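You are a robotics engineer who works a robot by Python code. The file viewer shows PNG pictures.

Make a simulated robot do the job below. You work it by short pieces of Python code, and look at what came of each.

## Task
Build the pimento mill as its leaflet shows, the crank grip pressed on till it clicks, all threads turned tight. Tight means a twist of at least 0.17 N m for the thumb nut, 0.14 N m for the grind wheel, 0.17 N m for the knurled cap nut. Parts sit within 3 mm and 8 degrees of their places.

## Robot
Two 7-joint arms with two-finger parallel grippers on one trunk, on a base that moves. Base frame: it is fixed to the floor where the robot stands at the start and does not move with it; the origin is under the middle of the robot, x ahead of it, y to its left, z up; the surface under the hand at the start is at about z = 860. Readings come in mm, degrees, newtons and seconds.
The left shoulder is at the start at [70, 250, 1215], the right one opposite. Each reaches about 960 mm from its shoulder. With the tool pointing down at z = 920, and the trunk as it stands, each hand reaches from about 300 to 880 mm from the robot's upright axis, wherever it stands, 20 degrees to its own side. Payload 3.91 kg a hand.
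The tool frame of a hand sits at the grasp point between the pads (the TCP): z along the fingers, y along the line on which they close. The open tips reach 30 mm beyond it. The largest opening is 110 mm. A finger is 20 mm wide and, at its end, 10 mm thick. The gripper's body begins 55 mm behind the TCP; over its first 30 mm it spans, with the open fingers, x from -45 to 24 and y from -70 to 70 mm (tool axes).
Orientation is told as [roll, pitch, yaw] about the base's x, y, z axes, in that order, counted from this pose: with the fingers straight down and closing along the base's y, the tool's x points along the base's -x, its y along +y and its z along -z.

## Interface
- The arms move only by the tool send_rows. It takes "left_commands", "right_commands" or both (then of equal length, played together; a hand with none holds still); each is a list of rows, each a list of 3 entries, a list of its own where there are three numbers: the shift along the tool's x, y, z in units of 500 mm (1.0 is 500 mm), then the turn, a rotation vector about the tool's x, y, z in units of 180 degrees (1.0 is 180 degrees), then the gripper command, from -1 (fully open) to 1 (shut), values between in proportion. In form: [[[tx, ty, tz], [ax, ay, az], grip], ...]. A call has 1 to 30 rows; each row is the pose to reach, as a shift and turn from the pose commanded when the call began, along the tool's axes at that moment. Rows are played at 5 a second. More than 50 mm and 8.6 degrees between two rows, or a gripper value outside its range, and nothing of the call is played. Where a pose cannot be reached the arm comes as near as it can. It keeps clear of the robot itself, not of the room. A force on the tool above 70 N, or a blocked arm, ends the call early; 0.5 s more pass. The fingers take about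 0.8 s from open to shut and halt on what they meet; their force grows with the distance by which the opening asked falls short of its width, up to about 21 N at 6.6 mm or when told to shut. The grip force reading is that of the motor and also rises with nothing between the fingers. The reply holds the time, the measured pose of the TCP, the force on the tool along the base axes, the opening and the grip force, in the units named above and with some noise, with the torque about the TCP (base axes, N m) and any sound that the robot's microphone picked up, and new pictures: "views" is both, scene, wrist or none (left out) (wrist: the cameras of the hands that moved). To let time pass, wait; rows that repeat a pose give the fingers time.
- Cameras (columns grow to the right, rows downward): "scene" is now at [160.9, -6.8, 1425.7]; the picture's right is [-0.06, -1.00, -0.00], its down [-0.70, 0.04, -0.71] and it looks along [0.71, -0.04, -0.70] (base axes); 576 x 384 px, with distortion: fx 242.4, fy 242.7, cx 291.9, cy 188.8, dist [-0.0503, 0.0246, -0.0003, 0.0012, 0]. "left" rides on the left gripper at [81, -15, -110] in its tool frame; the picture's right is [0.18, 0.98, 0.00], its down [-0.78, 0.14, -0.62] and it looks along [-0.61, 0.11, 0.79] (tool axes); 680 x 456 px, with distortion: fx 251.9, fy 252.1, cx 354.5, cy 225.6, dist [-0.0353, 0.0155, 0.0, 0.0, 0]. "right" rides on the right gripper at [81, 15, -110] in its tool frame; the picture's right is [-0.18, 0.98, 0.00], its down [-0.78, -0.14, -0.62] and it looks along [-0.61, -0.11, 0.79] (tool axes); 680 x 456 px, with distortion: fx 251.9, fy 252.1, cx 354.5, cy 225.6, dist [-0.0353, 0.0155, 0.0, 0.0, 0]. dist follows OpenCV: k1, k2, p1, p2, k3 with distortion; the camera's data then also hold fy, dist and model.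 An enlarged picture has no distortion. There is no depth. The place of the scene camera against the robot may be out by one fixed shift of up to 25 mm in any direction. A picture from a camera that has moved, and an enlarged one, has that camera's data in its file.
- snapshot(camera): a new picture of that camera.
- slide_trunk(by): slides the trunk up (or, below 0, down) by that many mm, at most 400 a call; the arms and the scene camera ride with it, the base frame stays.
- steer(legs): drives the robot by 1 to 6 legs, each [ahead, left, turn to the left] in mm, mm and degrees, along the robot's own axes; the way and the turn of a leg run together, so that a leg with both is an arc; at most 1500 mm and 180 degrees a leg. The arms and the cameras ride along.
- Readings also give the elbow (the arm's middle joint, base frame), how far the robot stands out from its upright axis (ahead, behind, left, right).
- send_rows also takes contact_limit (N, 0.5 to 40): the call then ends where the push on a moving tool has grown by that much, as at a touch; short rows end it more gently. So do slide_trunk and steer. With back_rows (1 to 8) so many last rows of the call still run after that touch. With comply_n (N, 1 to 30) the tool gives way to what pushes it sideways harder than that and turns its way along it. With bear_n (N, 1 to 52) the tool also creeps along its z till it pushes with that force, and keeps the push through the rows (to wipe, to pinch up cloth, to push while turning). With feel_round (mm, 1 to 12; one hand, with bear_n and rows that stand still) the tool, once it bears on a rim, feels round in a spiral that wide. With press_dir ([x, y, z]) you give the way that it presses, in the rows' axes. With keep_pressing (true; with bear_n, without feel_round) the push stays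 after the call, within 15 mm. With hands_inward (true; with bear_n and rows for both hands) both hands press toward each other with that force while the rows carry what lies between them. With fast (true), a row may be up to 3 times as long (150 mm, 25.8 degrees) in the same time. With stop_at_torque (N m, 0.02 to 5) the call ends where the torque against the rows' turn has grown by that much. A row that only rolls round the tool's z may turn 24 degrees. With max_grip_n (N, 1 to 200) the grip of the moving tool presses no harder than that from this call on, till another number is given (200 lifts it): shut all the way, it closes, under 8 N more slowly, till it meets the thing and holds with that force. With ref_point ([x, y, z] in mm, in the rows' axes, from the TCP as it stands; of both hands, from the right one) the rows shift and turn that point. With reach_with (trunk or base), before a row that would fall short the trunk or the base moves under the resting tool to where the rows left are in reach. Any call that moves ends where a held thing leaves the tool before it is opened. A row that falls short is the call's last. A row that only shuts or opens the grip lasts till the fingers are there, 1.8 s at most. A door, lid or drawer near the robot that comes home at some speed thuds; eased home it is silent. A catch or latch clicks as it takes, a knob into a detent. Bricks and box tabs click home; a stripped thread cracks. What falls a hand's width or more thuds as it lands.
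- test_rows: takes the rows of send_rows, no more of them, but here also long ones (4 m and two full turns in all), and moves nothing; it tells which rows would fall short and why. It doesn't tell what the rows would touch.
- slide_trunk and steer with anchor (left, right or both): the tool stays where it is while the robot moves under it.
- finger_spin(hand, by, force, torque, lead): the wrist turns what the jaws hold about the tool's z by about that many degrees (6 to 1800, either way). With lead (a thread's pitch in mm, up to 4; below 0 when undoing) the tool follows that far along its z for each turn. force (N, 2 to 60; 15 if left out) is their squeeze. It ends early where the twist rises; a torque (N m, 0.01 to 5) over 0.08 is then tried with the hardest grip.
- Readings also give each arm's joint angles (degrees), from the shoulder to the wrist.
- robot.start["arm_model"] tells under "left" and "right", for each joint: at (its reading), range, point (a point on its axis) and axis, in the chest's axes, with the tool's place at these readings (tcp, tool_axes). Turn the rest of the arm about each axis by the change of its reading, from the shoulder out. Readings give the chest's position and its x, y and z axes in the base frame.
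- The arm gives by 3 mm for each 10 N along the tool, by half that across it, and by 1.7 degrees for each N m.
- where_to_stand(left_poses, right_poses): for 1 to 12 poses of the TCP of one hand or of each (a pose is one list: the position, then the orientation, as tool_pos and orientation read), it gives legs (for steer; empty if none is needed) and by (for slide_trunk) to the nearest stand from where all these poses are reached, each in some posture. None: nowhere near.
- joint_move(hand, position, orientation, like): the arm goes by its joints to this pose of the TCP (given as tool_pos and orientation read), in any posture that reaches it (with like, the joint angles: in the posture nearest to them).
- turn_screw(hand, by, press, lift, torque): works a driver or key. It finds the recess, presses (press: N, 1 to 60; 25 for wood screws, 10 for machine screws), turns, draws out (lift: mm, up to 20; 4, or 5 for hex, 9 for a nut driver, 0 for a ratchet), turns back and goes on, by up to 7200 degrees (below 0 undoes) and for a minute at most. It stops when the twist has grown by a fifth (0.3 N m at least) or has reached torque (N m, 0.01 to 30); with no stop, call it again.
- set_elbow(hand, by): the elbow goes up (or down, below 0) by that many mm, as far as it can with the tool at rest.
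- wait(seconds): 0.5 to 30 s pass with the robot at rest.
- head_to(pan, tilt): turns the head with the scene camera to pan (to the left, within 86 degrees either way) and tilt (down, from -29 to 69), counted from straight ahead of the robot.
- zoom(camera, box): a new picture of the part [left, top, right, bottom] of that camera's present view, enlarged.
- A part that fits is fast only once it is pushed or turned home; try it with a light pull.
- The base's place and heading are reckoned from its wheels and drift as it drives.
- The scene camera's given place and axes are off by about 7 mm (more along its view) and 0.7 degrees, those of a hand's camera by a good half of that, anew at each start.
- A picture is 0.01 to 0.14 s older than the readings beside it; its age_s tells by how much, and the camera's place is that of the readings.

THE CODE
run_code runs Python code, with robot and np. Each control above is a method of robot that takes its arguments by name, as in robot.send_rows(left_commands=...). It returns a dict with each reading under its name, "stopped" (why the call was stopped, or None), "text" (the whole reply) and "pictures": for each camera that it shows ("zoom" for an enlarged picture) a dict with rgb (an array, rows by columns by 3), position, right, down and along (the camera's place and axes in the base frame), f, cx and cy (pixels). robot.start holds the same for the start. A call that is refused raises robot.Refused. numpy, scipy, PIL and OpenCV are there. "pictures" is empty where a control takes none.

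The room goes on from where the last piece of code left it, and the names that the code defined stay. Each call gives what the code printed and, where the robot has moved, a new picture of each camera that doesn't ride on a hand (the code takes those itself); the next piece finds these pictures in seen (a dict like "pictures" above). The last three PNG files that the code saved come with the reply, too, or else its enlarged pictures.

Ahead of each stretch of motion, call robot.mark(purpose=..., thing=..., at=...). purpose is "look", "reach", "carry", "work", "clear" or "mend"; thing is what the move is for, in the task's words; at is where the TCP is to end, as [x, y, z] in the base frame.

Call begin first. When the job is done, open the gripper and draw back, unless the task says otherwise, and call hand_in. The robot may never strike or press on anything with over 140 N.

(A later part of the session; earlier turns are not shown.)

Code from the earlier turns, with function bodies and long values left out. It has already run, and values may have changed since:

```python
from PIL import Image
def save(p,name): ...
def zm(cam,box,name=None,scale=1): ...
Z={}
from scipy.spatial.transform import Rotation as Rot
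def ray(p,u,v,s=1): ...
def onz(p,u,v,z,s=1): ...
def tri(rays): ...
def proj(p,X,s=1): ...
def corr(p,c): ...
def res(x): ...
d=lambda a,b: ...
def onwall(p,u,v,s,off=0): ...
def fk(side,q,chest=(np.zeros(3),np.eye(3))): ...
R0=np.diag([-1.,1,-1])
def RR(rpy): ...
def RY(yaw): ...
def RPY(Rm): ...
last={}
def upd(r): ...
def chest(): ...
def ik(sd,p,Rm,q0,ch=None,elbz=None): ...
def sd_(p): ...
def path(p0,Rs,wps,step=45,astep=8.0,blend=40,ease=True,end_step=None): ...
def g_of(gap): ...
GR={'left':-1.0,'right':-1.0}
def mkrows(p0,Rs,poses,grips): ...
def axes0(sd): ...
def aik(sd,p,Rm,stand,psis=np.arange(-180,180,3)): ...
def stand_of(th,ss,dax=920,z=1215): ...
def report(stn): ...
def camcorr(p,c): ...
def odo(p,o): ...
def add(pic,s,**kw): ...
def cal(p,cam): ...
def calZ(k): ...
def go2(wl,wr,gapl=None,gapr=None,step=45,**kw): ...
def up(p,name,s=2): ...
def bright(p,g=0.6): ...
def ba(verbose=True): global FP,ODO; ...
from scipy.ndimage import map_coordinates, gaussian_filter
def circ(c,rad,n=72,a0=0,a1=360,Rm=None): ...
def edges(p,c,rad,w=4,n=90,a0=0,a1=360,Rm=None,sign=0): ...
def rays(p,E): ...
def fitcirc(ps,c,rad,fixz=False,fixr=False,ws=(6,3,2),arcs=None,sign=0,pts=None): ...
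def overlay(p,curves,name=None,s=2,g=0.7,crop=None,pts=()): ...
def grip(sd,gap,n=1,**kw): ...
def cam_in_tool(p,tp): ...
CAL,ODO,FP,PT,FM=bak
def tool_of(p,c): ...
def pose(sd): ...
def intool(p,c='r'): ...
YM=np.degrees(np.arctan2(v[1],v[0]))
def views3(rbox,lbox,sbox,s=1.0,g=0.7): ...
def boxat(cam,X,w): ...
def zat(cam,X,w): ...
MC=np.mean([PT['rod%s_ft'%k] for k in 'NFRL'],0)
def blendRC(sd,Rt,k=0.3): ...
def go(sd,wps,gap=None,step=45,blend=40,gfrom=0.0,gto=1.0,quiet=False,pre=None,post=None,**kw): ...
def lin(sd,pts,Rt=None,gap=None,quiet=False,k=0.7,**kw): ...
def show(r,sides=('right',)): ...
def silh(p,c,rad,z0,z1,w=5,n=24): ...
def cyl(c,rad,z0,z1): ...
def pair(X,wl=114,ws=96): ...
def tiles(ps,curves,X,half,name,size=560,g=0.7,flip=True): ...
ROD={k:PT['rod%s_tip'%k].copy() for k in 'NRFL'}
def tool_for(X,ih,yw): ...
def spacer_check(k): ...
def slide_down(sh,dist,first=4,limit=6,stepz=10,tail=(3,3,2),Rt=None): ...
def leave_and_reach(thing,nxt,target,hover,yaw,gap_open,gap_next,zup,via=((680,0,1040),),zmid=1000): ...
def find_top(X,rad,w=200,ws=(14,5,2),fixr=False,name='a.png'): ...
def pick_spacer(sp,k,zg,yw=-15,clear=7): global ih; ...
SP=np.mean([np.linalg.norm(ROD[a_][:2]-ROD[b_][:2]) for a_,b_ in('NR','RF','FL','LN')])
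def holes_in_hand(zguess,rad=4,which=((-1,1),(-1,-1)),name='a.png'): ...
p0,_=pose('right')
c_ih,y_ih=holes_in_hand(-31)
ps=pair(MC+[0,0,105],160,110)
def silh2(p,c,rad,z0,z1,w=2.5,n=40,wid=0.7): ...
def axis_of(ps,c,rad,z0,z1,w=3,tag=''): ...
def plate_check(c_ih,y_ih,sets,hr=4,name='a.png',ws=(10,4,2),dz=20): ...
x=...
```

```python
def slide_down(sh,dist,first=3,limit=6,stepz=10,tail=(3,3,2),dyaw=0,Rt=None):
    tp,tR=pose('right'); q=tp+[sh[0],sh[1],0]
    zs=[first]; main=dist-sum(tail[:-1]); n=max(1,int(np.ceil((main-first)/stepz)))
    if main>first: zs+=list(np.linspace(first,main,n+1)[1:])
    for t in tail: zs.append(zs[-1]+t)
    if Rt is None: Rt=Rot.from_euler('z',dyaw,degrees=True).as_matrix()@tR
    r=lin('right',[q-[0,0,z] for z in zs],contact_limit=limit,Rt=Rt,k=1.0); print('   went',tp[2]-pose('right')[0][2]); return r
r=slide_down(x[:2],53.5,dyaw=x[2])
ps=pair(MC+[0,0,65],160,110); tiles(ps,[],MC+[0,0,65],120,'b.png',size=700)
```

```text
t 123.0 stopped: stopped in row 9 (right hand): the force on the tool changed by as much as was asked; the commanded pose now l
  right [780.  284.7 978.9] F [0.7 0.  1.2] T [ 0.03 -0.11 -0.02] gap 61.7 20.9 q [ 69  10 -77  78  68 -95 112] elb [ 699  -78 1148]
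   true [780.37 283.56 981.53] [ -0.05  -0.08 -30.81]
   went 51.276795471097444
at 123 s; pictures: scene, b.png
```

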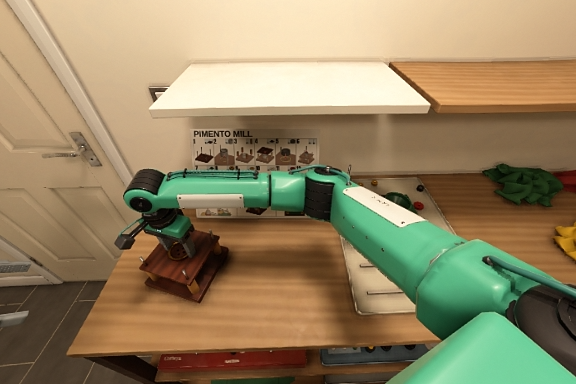

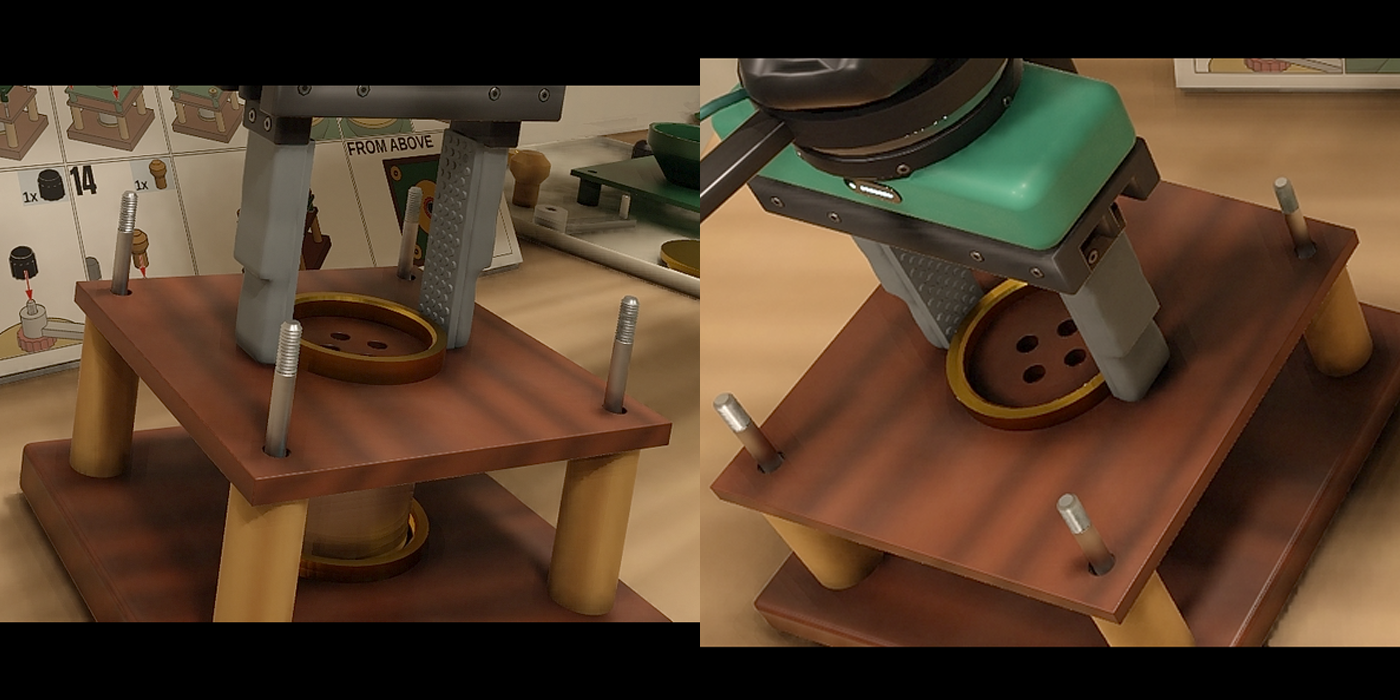

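```python
RB=PT['ring'].copy(); print(RB)
r=leave_and_reach('middle plate','burr ring',[RB[0],RB[1],906.5],940,-15,74,70,1035,via=((670,0,1030),),zmid=985)
A=cal(zat('right',RB,150),'right'); Z['ring']=A; overlay(A,[circ(RB,24.5)],'a.png')
B=cal(zat('scene',RB,96),'scene'); overlay(B,[circ(RB,24.5)],'b.png',s=1.5)
```

```text
[ 613.16 -427.53  888.67]
t 123.7 stopped: 
  right [779.9 284.8 978.8] F [-1.2 -0.3 -0.1] T [0.   0.04 0.02] gap 73.3 0.0 q [ 69  10 -77  78  68 -95 112] elb [ 699  -78 1148]
t 129.0 stopped: 
  right [ 612.2 -426.2  936.1] F [-0.5  0.4 -0.1] T [-0.02 -0.01  0.02] gap 70.6 0.1 q [ 46 110 -86 117  86 -50  39] elb [ 344 -521 1369]
   rows 21 true [ 613.87 -424.26  939.21] [  0.17   0.17 -15.08] err [ 0.71  3.27 -0.79]
at 129 s; pictures: scene, a.png, b.png
```

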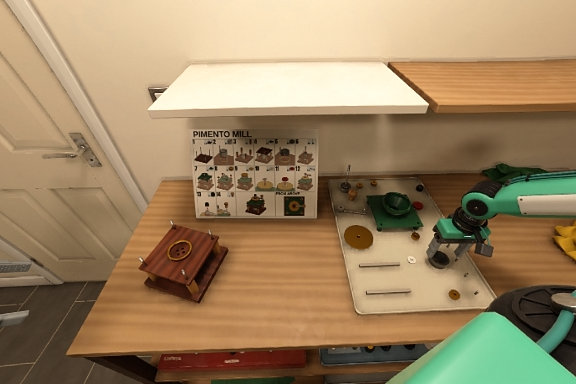

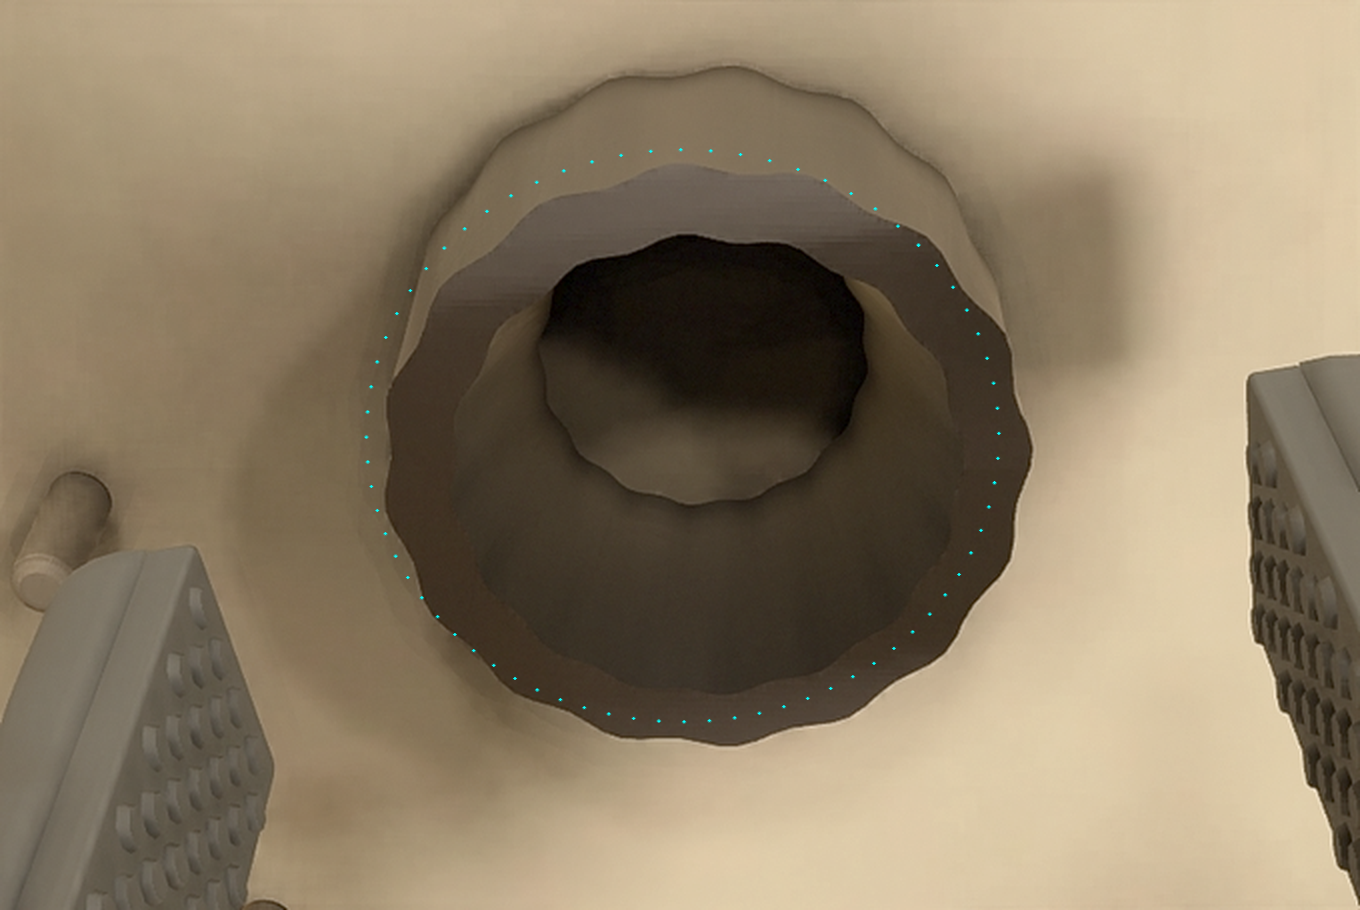

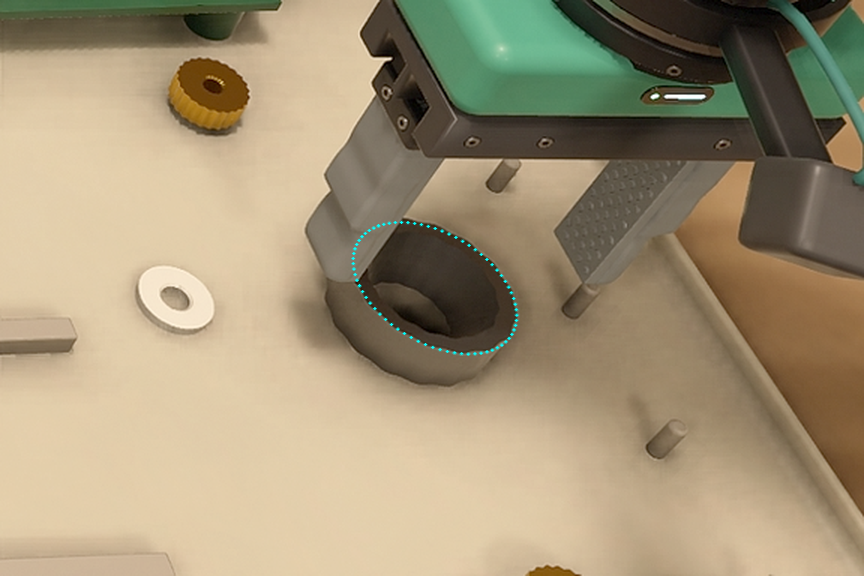

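```python
E=np.array([(685,165),(818,177),(928,236),(1005,335),(1031,455),(1008,565),(945,655),(845,719),(730,745),(620,736),(518,692),(427,602),(386,500),(388,397),(442,283),(542,202)])/2-0.25
f=fitcirc([A],RB*[1,1,0]+[0,0,888.5],24.5,fixz=True,pts=[E]); print(f)
Eb=np.array([(505,138),(612,77),(733,66),(850,99),(940,170)])/2-0.25
print(fitcirc([A],f[0]*[1,1,0]+[0,0,865.3],f[1],fixz=True,fixr=True,pts=[Eb]))
c=f[0]; rb=f[1]
r=go('right',[((c[0],c[1],925),RY(-15)),((c[0],c[1],907),None)],step=20,blend=8,gap=62,gto=0.5,post=(None,4))
assert 45<r['right_finger_gap']<53
gi=intool(zm('right',[270,110,450,240])); tp,_=pose('right'); overlay(gi,[circ([0,0,888.5-tp[2]],rb)],'b.png',s=2)
p0=tp
robot.mark(purpose='carry',thing='burr ring',at=[MC[0],MC[1],992])
r=go('right',[((p0[0],p0[1],990),None),((665,-20,1048),None),((MC[0],MC[1],1048),RY(YM+8)),((MC[0],MC[1],1010),None)],blend=40)
tp,tR=pose('right'); PLZ=950.5
ps=pair(MC+[0,0,85]); tiles(ps,[cyl(tp,rb,tp[2]-41.7,tp[2]-18.5),circ([MC[0],MC[1],PLZ+8],30.5)],MC+[0,0,85],50,'a.png',size=700)
```

```text
(array([ 615.61, -426.5 ,  888.5 ]), np.float64(25.387661599337886), 0.055, 16)
(array([ 616.29, -426.82,  865.3 ]), np.float64(25.387661599337886), 0.073, 5)
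t 131.3 stopped: 
  right [ 614.8 -427.7  903.3] F [-0.3  0.   0. ] T [-0.01 -0.01 -0.02] gap 50.5 21.1 q [ 44 107 -89 114  83 -46  41] elb [ 363 -523 1352]
   rows 8 true [ 614.94 -427.18  906.13] [  0.03  -0.1  -15.03] err [-0.66 -0.68 -0.87]
t 134.6 stopped: stopped in row 15 (right hand): the held thing left the tool; the commanded pose is now the measured one
  right [ 674.7   11.6 1047.2] F [-0.9 -0.8 -0.2] T [0.03 0.   0.  ] gap 0.0 14.6 q [  63   50  -67  127   77 -102  104] elb [ 642 -350 1169]
  >> heard: thud
   rows 22 true [ 675.52   10.22 1050.27] [ -0.28  -0.   -15.78] err [-104.96 -274.82   40.27]
at 135 s; pictures: scene, b.png, a.png
```

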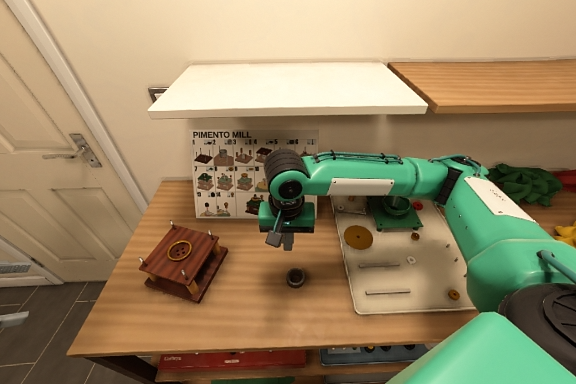

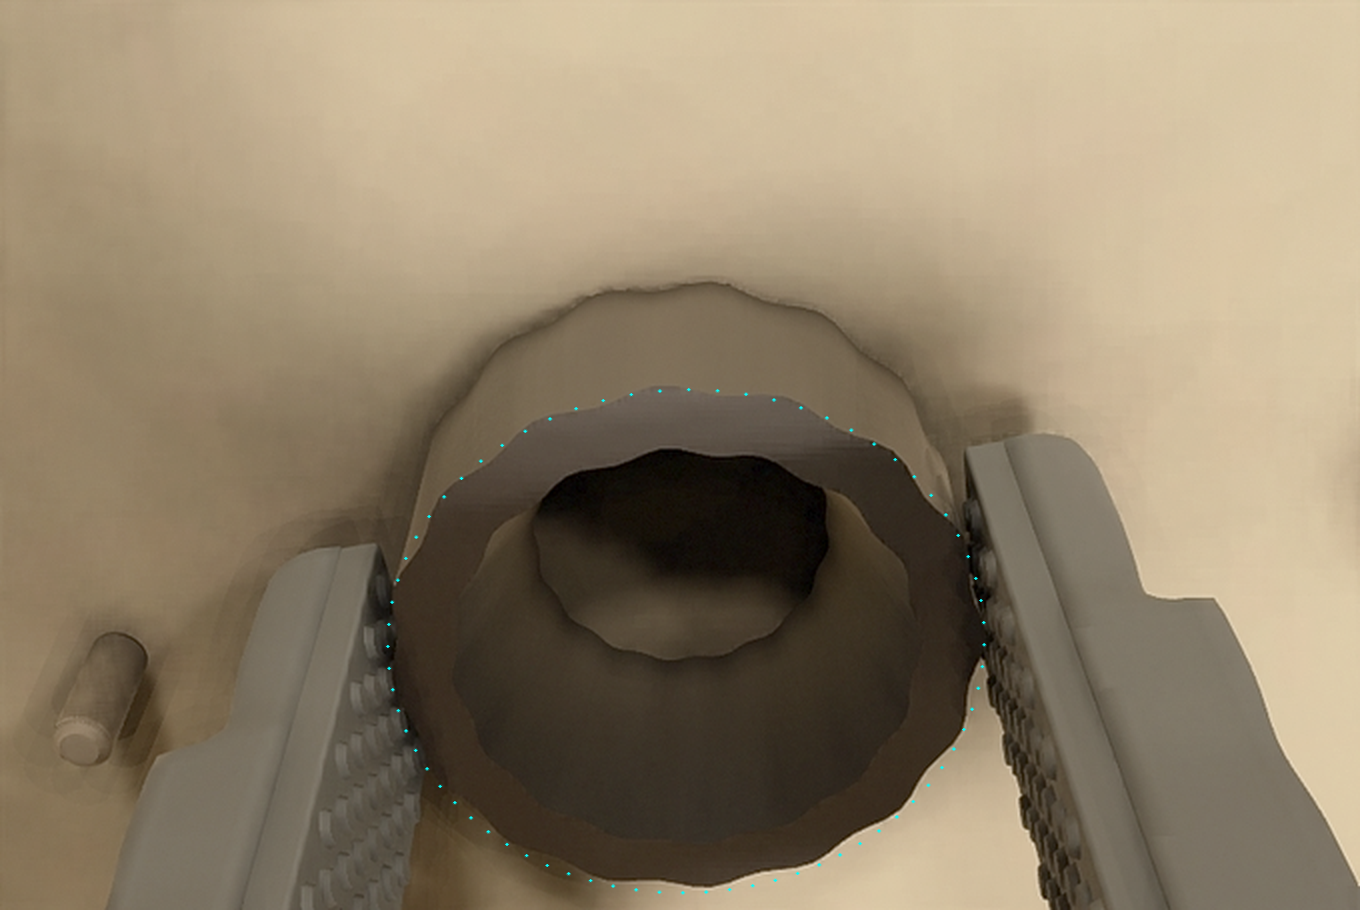

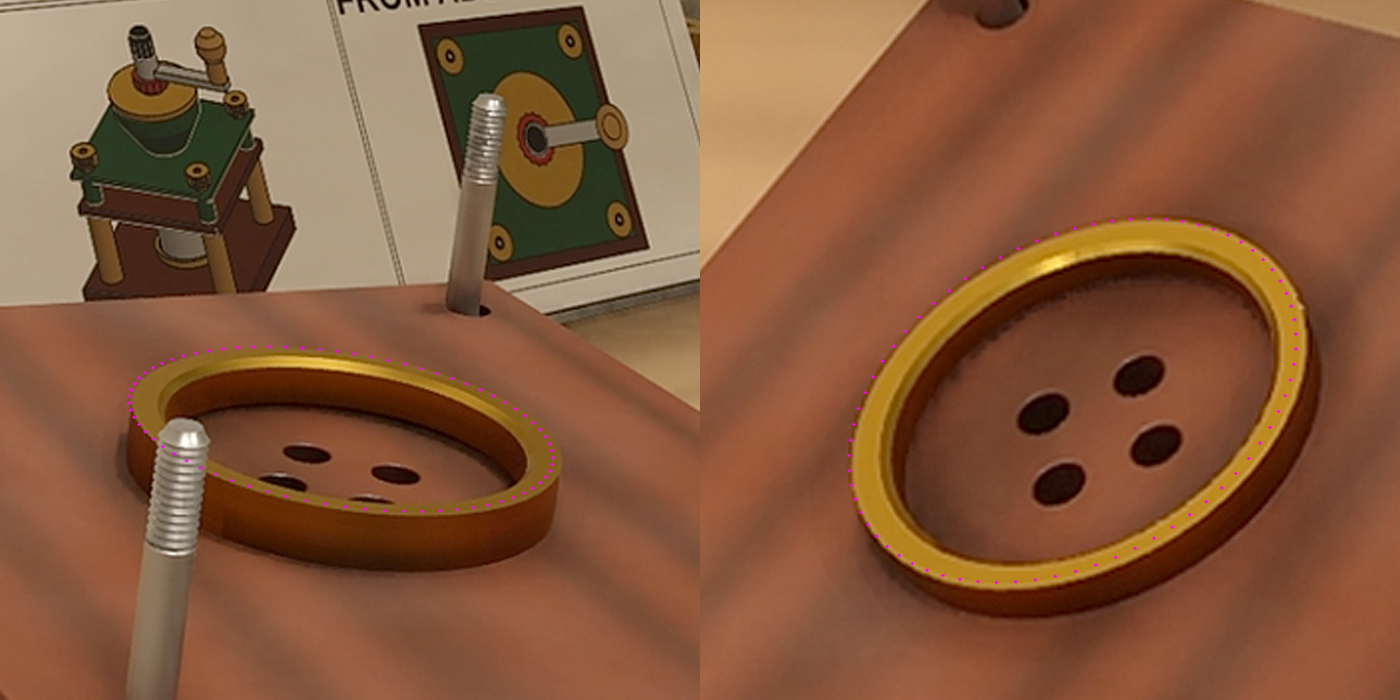

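```python
Sx=cal(seen['scene'],'scene'); X=onz(Sx,296,277,875); print(X,sd_(X))
A=cal(zat('right',X,114),'right'); B=cal(zat('scene',X,96),'scene'); Cc=cal(zat('left',X,114),'left')
tiles([A,B,Cc],[],X,45,'a.png',size=520)
up(zm('scene',[330,170,500,320]),'b.png',2)
```

```text
[671.62  -9.33 875.  ] [136.51 439.69 875.  ]
at 135 s; pictures: a.png, b.png
```

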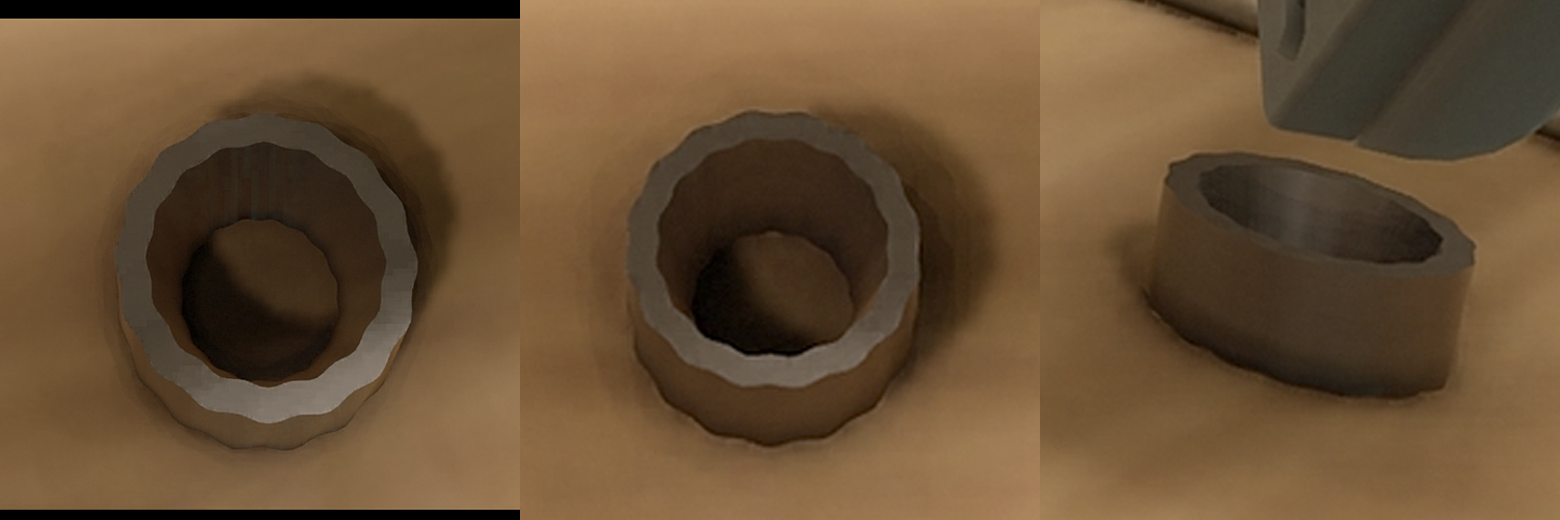

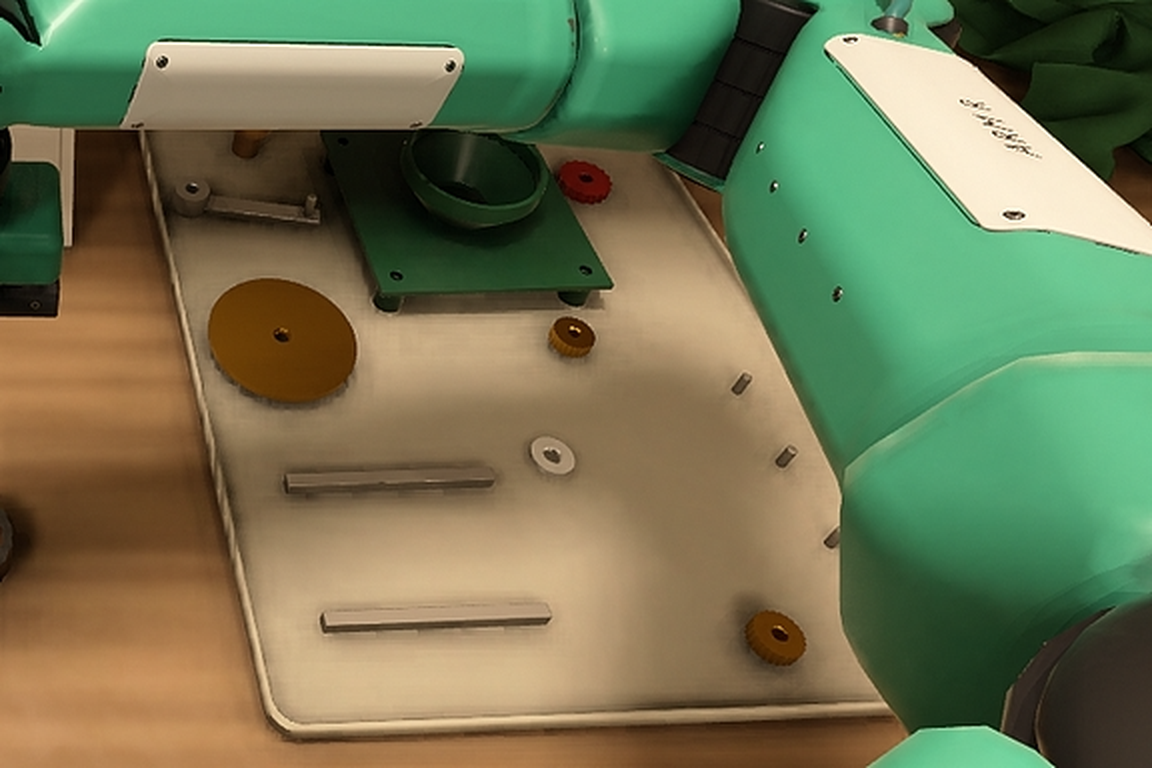

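```python
f=fitcirc([A,B,Cc],[X[0]+2,X[1],885.5],25,ws=(14,6,3)); print(f)
tiles([A,B,Cc],[circ(*f[:2]),circ(f[0]-[0,0,23],f[1])],X,45,'a.png',size=520)
c=f[0]; GR['right']=1.0
robot.mark(purpose='mend',thing='burr ring',at=[c[0],c[1],897])
r=go('right',[((c[0],c[1],985),RY(-20)),((c[0],c[1],935),None)],gap=68,gto=0.6,blend=30)
A=cal(zat('right',c,150),'right'); overlay(A,[circ(c,25.3),circ(c-[0,0,23],25.3)],'b.png')
```

```text
(array([671.86,  -9.28, 884.95]), np.float64(22.458536171407633), 0.447, 196)
t 136.1 stopped: 
  right [674.1  -7.3 930.8] F [-0.2  0.4  0.2] T [0.02 0.01 0.02] gap 68.6 0.1 q [ 51  53 -73 123  63 -90 102] elb [ 605 -374 1130]
   rows 5 true [674.93  -6.75 934.65] [ -0.24  -0.2  -19.67] err [ 3.07  2.53 -0.35]
at 136 s; pictures: scene, a.png, b.png
```

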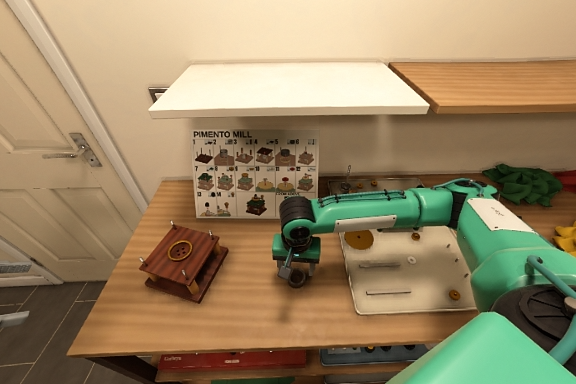

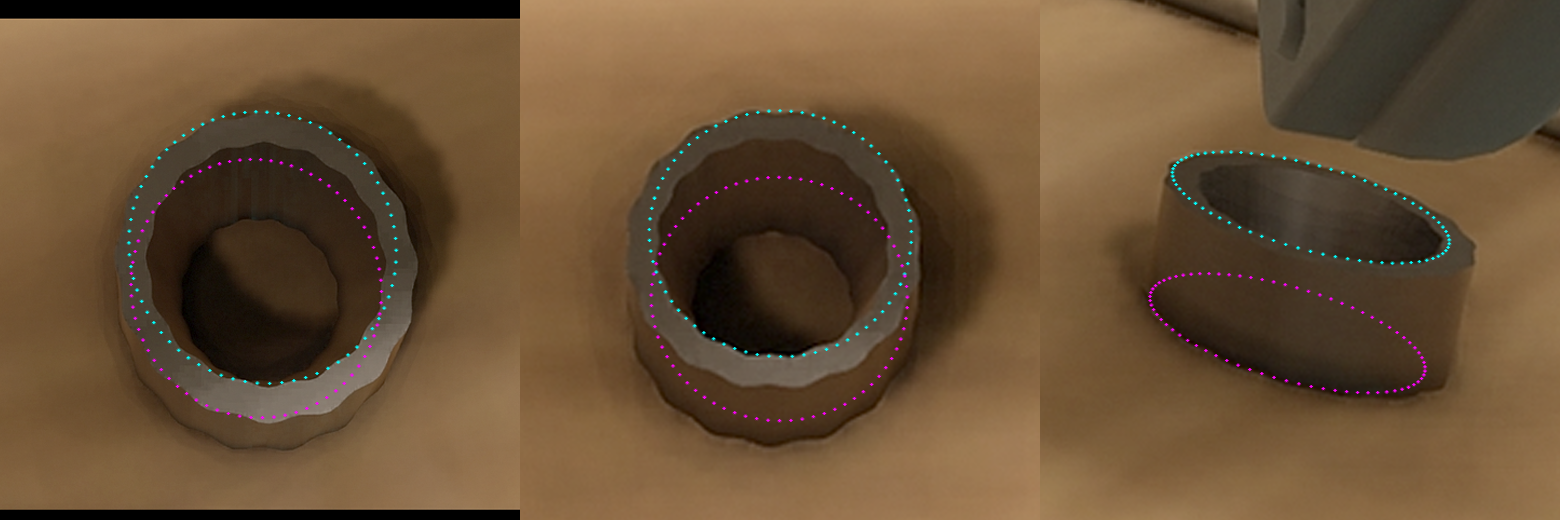

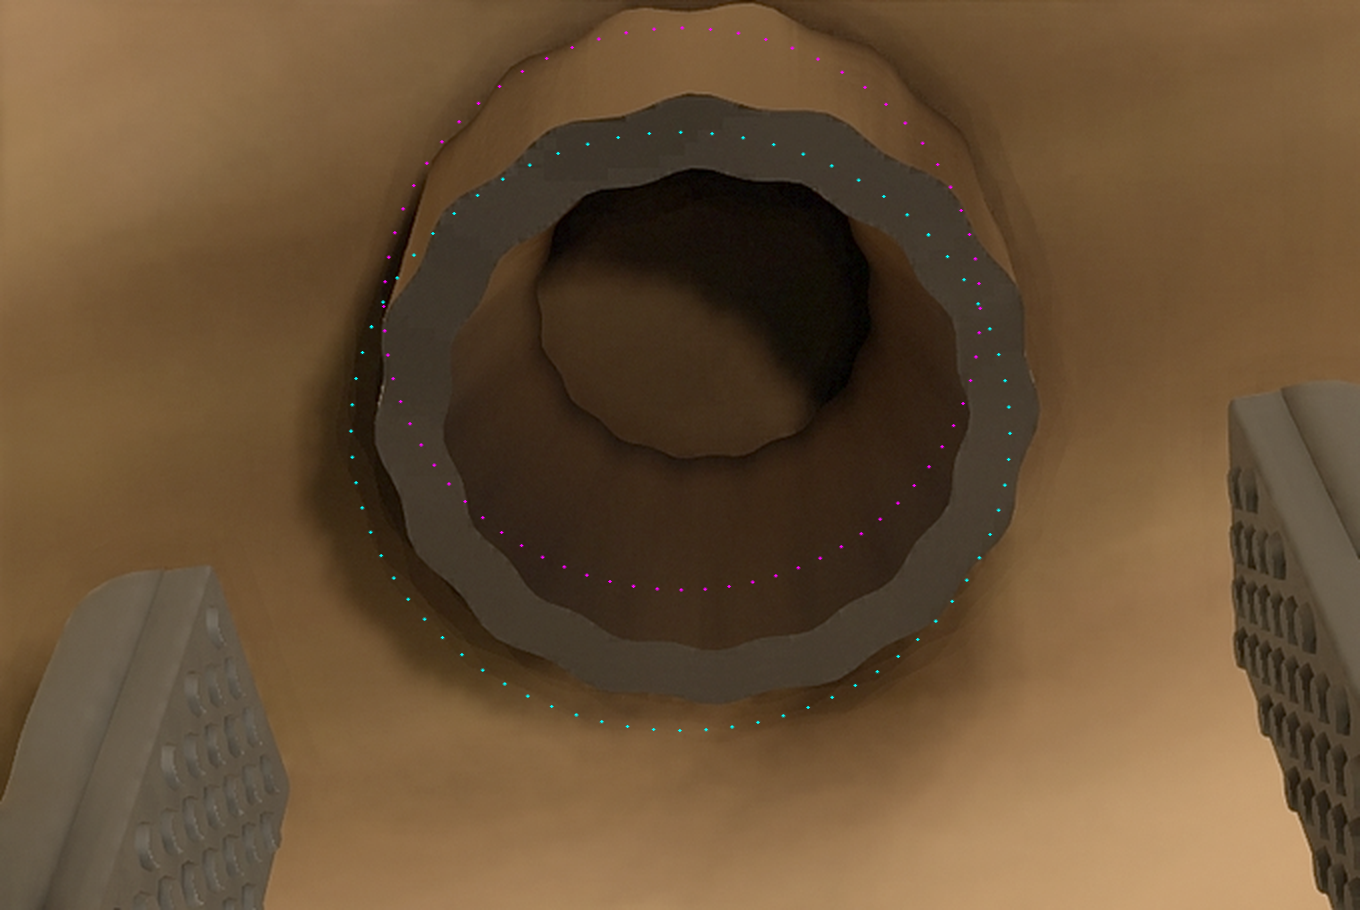

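```python
E=np.array([(697,94),(830,114),(948,184),(1018,289),(1039,410),(1010,523),(945,615),(843,678),(716,703),(600,689),(497,636),(413,545),(376,432),(386,312),(443,208),(556,128)])/2-0.25
f=fitcirc([A],c,25.39,fixr=True,pts=[E]); print(f); c=f[0]
r=go('right',[((c[0],c[1],920),RY(-20)),((c[0],c[1],c[2]+12),None)],step=20,blend=8,gap=62,gto=0.5,post=(None,4))
assert 45<r['right_finger_gap']<53
g0=zm('right',[270,110,450,250]); p0,_=pose('right')
r=go('right',[((p0[0],p0[1],p0[2]+30),None)],step=20)
g1=zm('right',[270,110,450,250])
Image.fromarray(np.hstack([bright(g0),bright(g1)])).save('a.png')
```

```text
(array([670.67,  -6.27, 884.72]), np.float64(25.39), 0.074, 16)
t 139.0 stopped: 
  right [669.3  -7.7 893.5] F [-0.5 -0.2  0.3] T [ 0.    0.03 -0.01] gap 50.2 20.8 q [ 48  52 -74 121  59 -87 102] elb [ 599 -372 1113]
   rows 8 true [670.81  -7.01 895.93] [  0.03   0.04 -20.15] err [ 0.14 -0.74 -0.79]
t 140.2 stopped: 
  right [668.6  -6.7 923.5] F [ 0.6 -0.4 -1.2] T [ 0.   -0.03 -0.05] gap 50.2 20.6 q [ 51  53 -74 124  63 -90 103] elb [ 602 -375 1127]
   rows 4 true [669.69  -7.92 927.53] [ -0.05   0.13 -20.17] err [-1.12 -0.91  1.6 ]
at 140 s; pictures: scene, a.png
```

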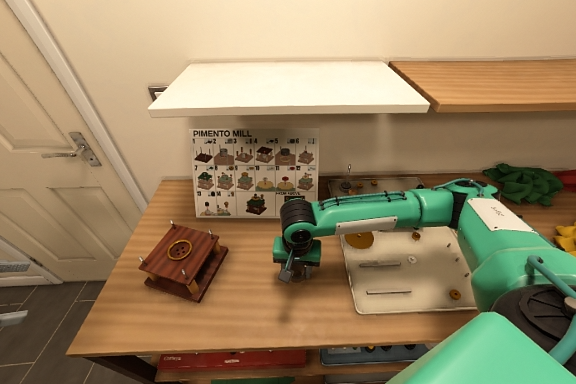

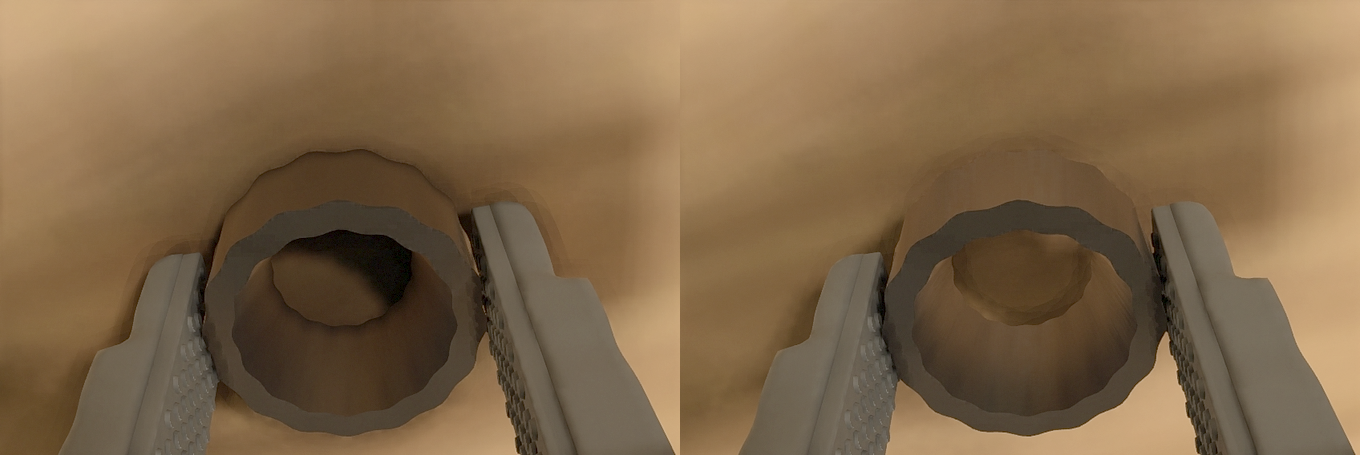

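```python
robot.mark(purpose='carry',thing='burr ring',at=[MC[0],MC[1],989])
p0,_=pose('right')
r=go('right',[((p0[0]+10,p0[1]+40,1035),None),((MC[0],MC[1],1038),RY(YM+8)),((MC[0],MC[1],1000),None)],step=30,blend=30)
tp,tR=pose('right')
g2=zm('right',[270,110,450,250]); Image.fromarray(np.hstack([bright(g1),bright(g2)])).save('b.png')
ps=pair(MC+[0,0,85]); tiles(ps,[cyl(tp,25.4,tp[2]-34.4,tp[2]-11.2),circ([MC[0],MC[1],PLZ+8],30.5)],MC+[0,0,85],50,'a.png',size=700)
```

```text
t 144.1 stopped: 
  right [779.7 285.7 996.3] F [ 0.3  0.5 -1.5] T [ 0.04  0.   -0.01] gap 50.2 20.8 q [ 71  10 -77  79  70 -95 104] elb [ 702  -80 1160]
   rows 17 true [780.55 284.8  999.81] [  0.2   -0.05 -22.72] err [ 0.07 -0.23 -0.19]
at 144 s; pictures: scene, b.png, a.png
```

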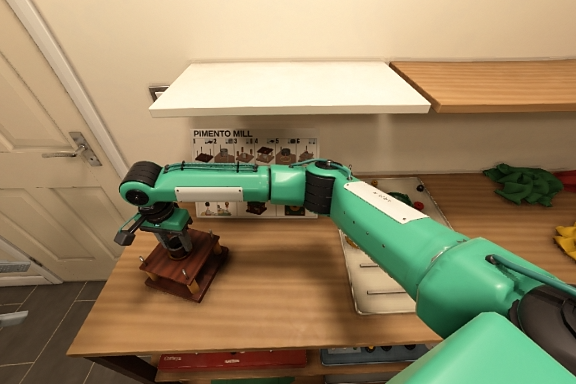

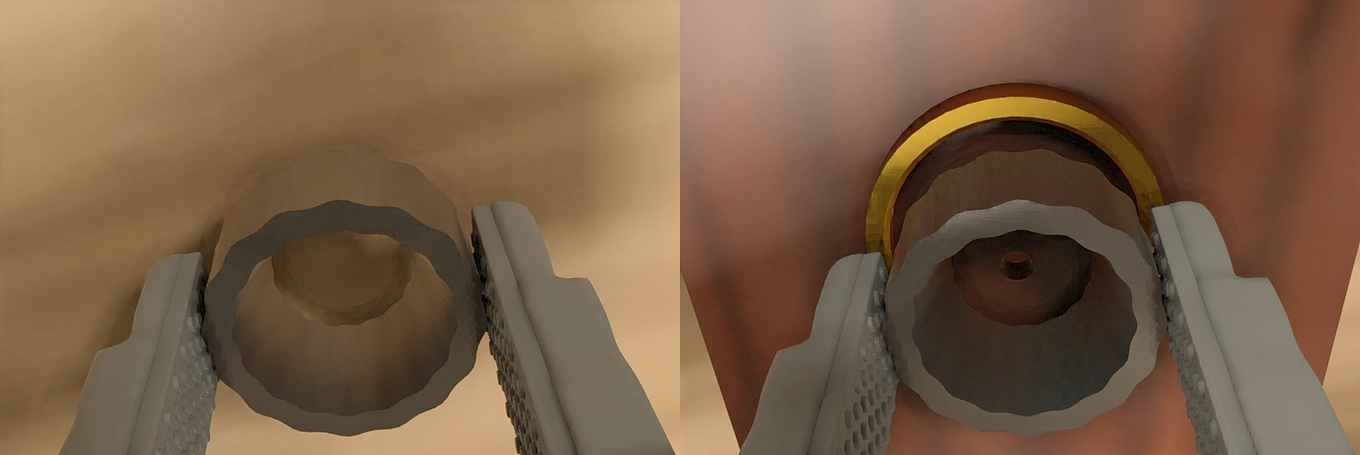

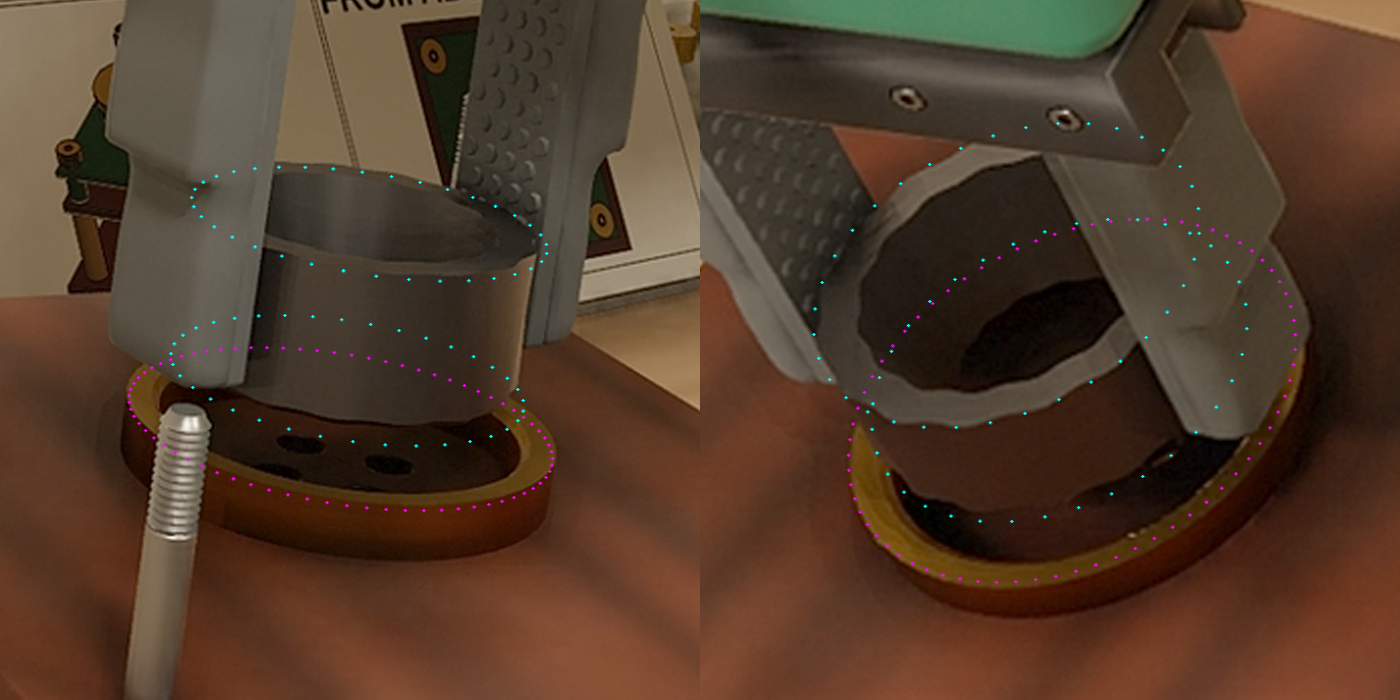

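```python
gi=intool(g2)
fb=fitcirc([gi],[0,0,958.3-tp[2]],31,fixz=True,ws=(8,4,2),arcs=[(100,260)],sign=-1); print('brass',fb)
fr=fitcirc([gi],[0,0,-11.2],25,fixz=True,ws=(5,4,3)); print('burr',fr)
overlay(gi,[circ(*fb[:2]),circ(*fr[:2])],'b.png',s=1.5)
```

```text
brass (array([ -0.24,  -0.97, -41.51]), np.float64(31.025003875169922), 0.042, 90)
burr (array([  0.15,  -0.06, -11.2 ]), np.float64(24.965696193266396), 0.242, 84)
at 144 s; pictures: b.png
```

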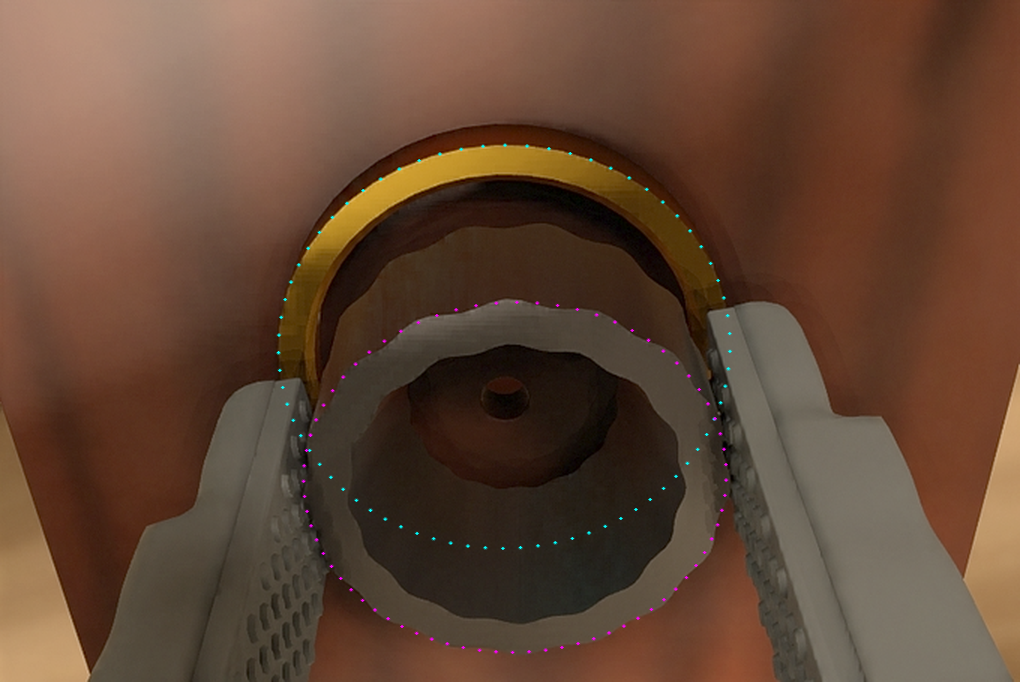

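```python
sh=(tR@R0@(fb[0]-fr[0]))[:2]; sh=(RY(-22.7)@R0@((fb[0]-fr[0])*[1,1,0]))[:2]; print(sh)
r=slide_down(sh,11.5,first=3,limit=4,tail=(2,2,2))
ps=pair(MC+[0,0,80]); tiles(ps,[],MC+[0,0,80],50,'a.png',size=600)
```

```text
[-0.71 -0.69]
t 145.8 stopped: stopped in row 5 (right hand): the force on the tool changed by as much as was asked; the commanded pose now l
  right [779.5 286.6 986. ] F [-1.  -0.2  0. ] T [-0.05  0.05 -0.01] gap 50.2 21.0 q [ 70  10 -77  79  69 -95 104] elb [ 699  -81 1156]
   true [780.82 285.73 988.17] [  0.13  -0.07 -22.74]
   went 11.647076302642631
at 146 s; pictures: scene, a.png
```

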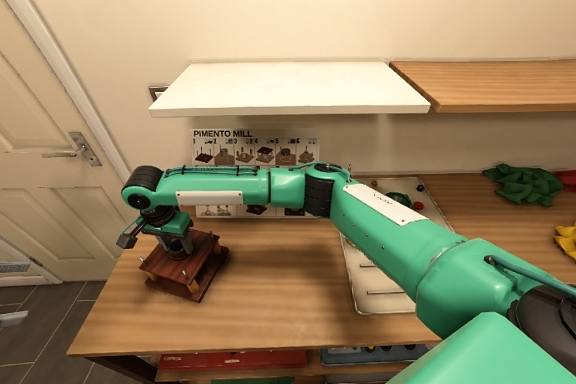

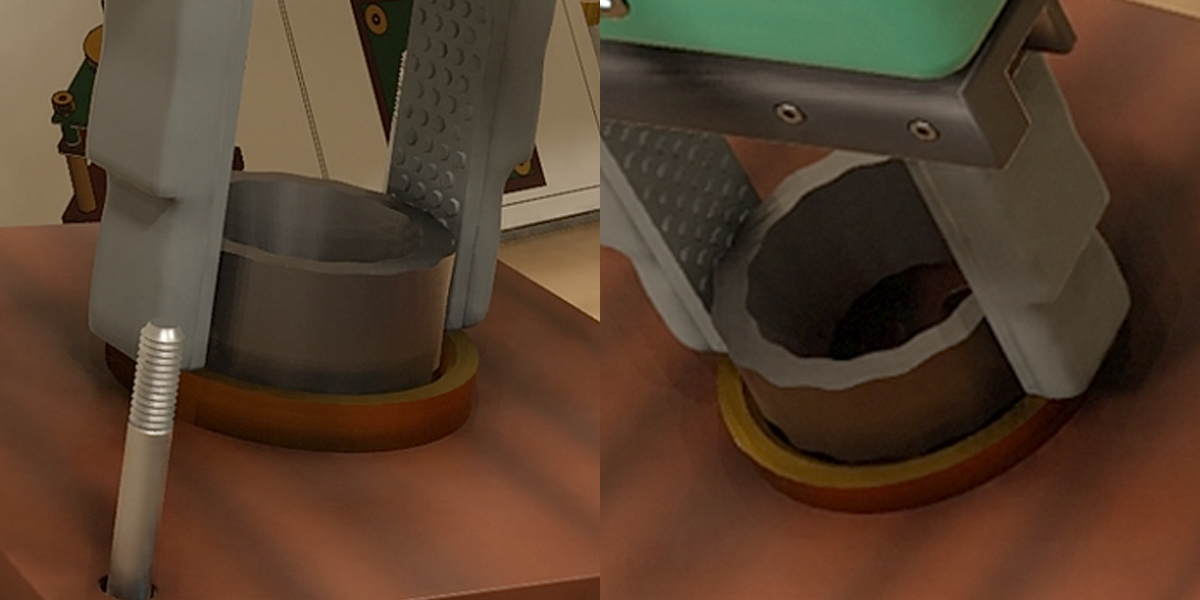

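```python
def jac(sd,q,ch):
    p,Rm,_=fk(sd,q,ch); J=np.zeros((6,7))
    for i in range(7):
        d=np.zeros(7); d[i]=0.01; p2,R2,_=fk(sd,q+d,ch); J[:3,i]=(p2-p)/0.01; J[3:,i]=np.degrees(Rot.from_matrix(R2@Rm.T).as_rotvec())/0.01
    return p,Rm,J
def simpath(sd,q,wps,Wt=np.ones(7),step=15):
    ch=chest(); q=np.array(q,float); p,Rm,_=fk(sd,q,ch); out=[]
    for pt,Rt in path(p,Rm,wps,step=step,astep=3,ease=False):
        for it in range(2):
            p,Rm,J=jac(sd,q,ch); e=np.r_[pt-p,np.degrees(Rot.from_matrix(Rt@Rm.T).as_rotvec())]
            q=q+Wt*(np.linalg.pinv(J*Wt)@e)
        out.append((q.copy(),fk(sd,q,ch)))
    return out
cases=[([25,62.4,-28.3,129.4,70,-104.9,77.5],[((800,-400,1005),None),((921,-473,985),RY(-12.5))],[42,65,-29,59,66,-93,11]),
([44.4,57.5,-30.4,45.4,61.5,-86.8,4.5],[((942,-475,1000),None),((790,-380,1015),None),((715,20,1050),RY(YM)),((780,286,1052),None),((780,286,952),None)],[68,9,-79,77,67,-92,112]),
([67,9,-79,76,66,-90,110],[((780,286,1040),None),((690,0,1035),None),((652,-495,1000),RY(-15)),((652,-495,965),None)],[51,110,-85,105,95,-56,25]),
([49,106,-89,102,94,-50,25],[((652,-495,1000),None),((650,-100,1050),None),((696,263,1057),None),((696,263,1047),None)],[73,14,-77,97,75,-100,111]),
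([71,2,-78,53,68,-87,80],[((865,306,1030),None),((720,80,1030),None),((609,-244,990),RY(-12)),((609,-244,945),None)],[45,95,-78,134,68,-64,72])]
for q0,w,qe in cases: print(np.round(simpath('right',q0,w)[-1][0]),qe)
```

```text
[ 42.  63. -26.  57.  63. -94.   9.] [42, 65, -29, 59, 66, -93, 11]
[  55.    4.  -58.   76.   48. -104.  102.] [68, 9, -79, 77, 67, -92, 112]
[ 52. 109. -85. 104.  95. -57.  24.] [51, 110, -85, 105, 95, -56, 25]
[  70.   13.  -73.   97.   72. -103.  109.] [73, 14, -77, 97, 75, -100, 111]
[ 47.  95. -79. 134.  69. -65.  71.] [45, 95, -78, 134, 68, -64, 72]
at 146 s; pictures: none, as the robot has not moved
```

```python
def shelf_clear(pts):
    S,E,W=pts[1],pts[3],pts[5]; best=1e9
    for a_,b_,r0,r1 in((S,E,65,58),(E,W,55,38)):
        for u in np.linspace(0,1,15):
            s_,d_,z_=sd_(a_+(b_-a_)*u); dd=np.array([max(s_-436,0),max(d_-296,0),max(1283-z_,z_-1303,0)])
            best=min(best,np.linalg.norm(dd)-(r0+(r1-r0)*u))
    return best
def predict(wps,sd='right',q=None,verbose=False):
    o=simpath(sd,q if q is not None else last[sd+'_joint angles'],wps)
    cl=[shelf_clear(x[1][2]) for x in o]; j=int(np.argmin(cl))
    print('end q',np.round(o[-1][0]),'elbow',np.round(o[-1][1][2][3]),'min shelf clearance %.0f at'%cl[j],np.round(o[j][1][0]),'elbow there',np.round(o[j][1][2][3]),'min elbow z %.0f'%min(x[1][2][3][2] for x in o))
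    return o[-1][0],cl[j]
tp,_=pose('right'); ST=PT['shaft_tip']
for via in([(740,-20,1030),(800,-230,1025)],[(780,-20,1030),(850,-230,1025)]):
    predict([((tp[0],tp[1],1035),None)]+[(v,None) for v in via]+[((ST[0]-10,ST[1]+2,1018),RY(-12.5)),((ST[0],ST[1],965),None)])
```

```text
end q [ 66.  56. -68.  59.  78. -85.  29.] elbow [ 625. -379. 1194.] min shelf clearance 21 at [ 870. -254. 1022.] elbow there [ 556. -451. 1225.] min elbow z 1161
end q [ 66.  56. -69.  59.  78. -85.  29.] elbow [ 625. -379. 1194.] min shelf clearance 20 at [ 876. -242. 1024.] elbow there [ 565. -444. 1223.] min elbow z 1161
at 146 s; pictures: none, as the robot has not moved
```

```python
w=[((tp[0],tp[1],1035),None),((740,-20,1010),None),((830,-245,978),RY(-12.5)),((ST[0]-26,ST[1]+5,975),None)]
print(predict(w)[1])
robot.mark(purpose='clear',thing='burr ring',at=[tp[0],tp[1],1035]); grip('right',64)
robot.mark(purpose='reach',thing='shaft with cone burr',at=[ST[0],ST[1],965])
r=go('right',w,gap=40,gfrom=0.3)
A=cal(zat('right',ST-[0,0,45],200),'right'); B=cal(zat('scene',ST-[0,0,45],96),'scene'); Cc=cal(zat('left',ST-[0,0,45],114),'left')
tiles([A,B,Cc],[cyl(ST,4,895,979)],ST-[0,0,45],70,'a.png',size=520)
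ps=pair(MC+[0,0,80]); tiles(ps,[circ([MC[0],MC[1],PLZ+22],25)],MC+[0,0,80],50,'b.png',size=500)
```

```text
end q [ 66.  60. -69.  68.  79. -85.  34.] elbow [ 607. -402. 1202.] min shelf clearance 46 at [ 957. -286.  975.] elbow there [ 607. -402. 1202.] min elbow z 1162
45.87639570035998
t 146.5 stopped: 
  right [779.4 286.6 985.9] F [0.5 0.2 0. ] T [ 0.01 -0.02  0.  ] gap 64.3 0.1 q [ 70  10 -77  79  69 -95 104] elb [ 702  -79 1153]
t 150.7 stopped: 
  right [ 954.9 -288.7  972. ] F [ 0.6 -0.5  0.1] T [0.   0.   0.02] gap 45.1 0.0 q [ 64  61 -67  69  78 -85  34] elb [ 602 -406 1196]
   rows 19 true [ 956.06 -288.47  974.24] [ -0.1    0.06 -12.38] err [-0.58 -2.17 -0.76]
at 151 s; pictures: scene, a.png, b.png
```

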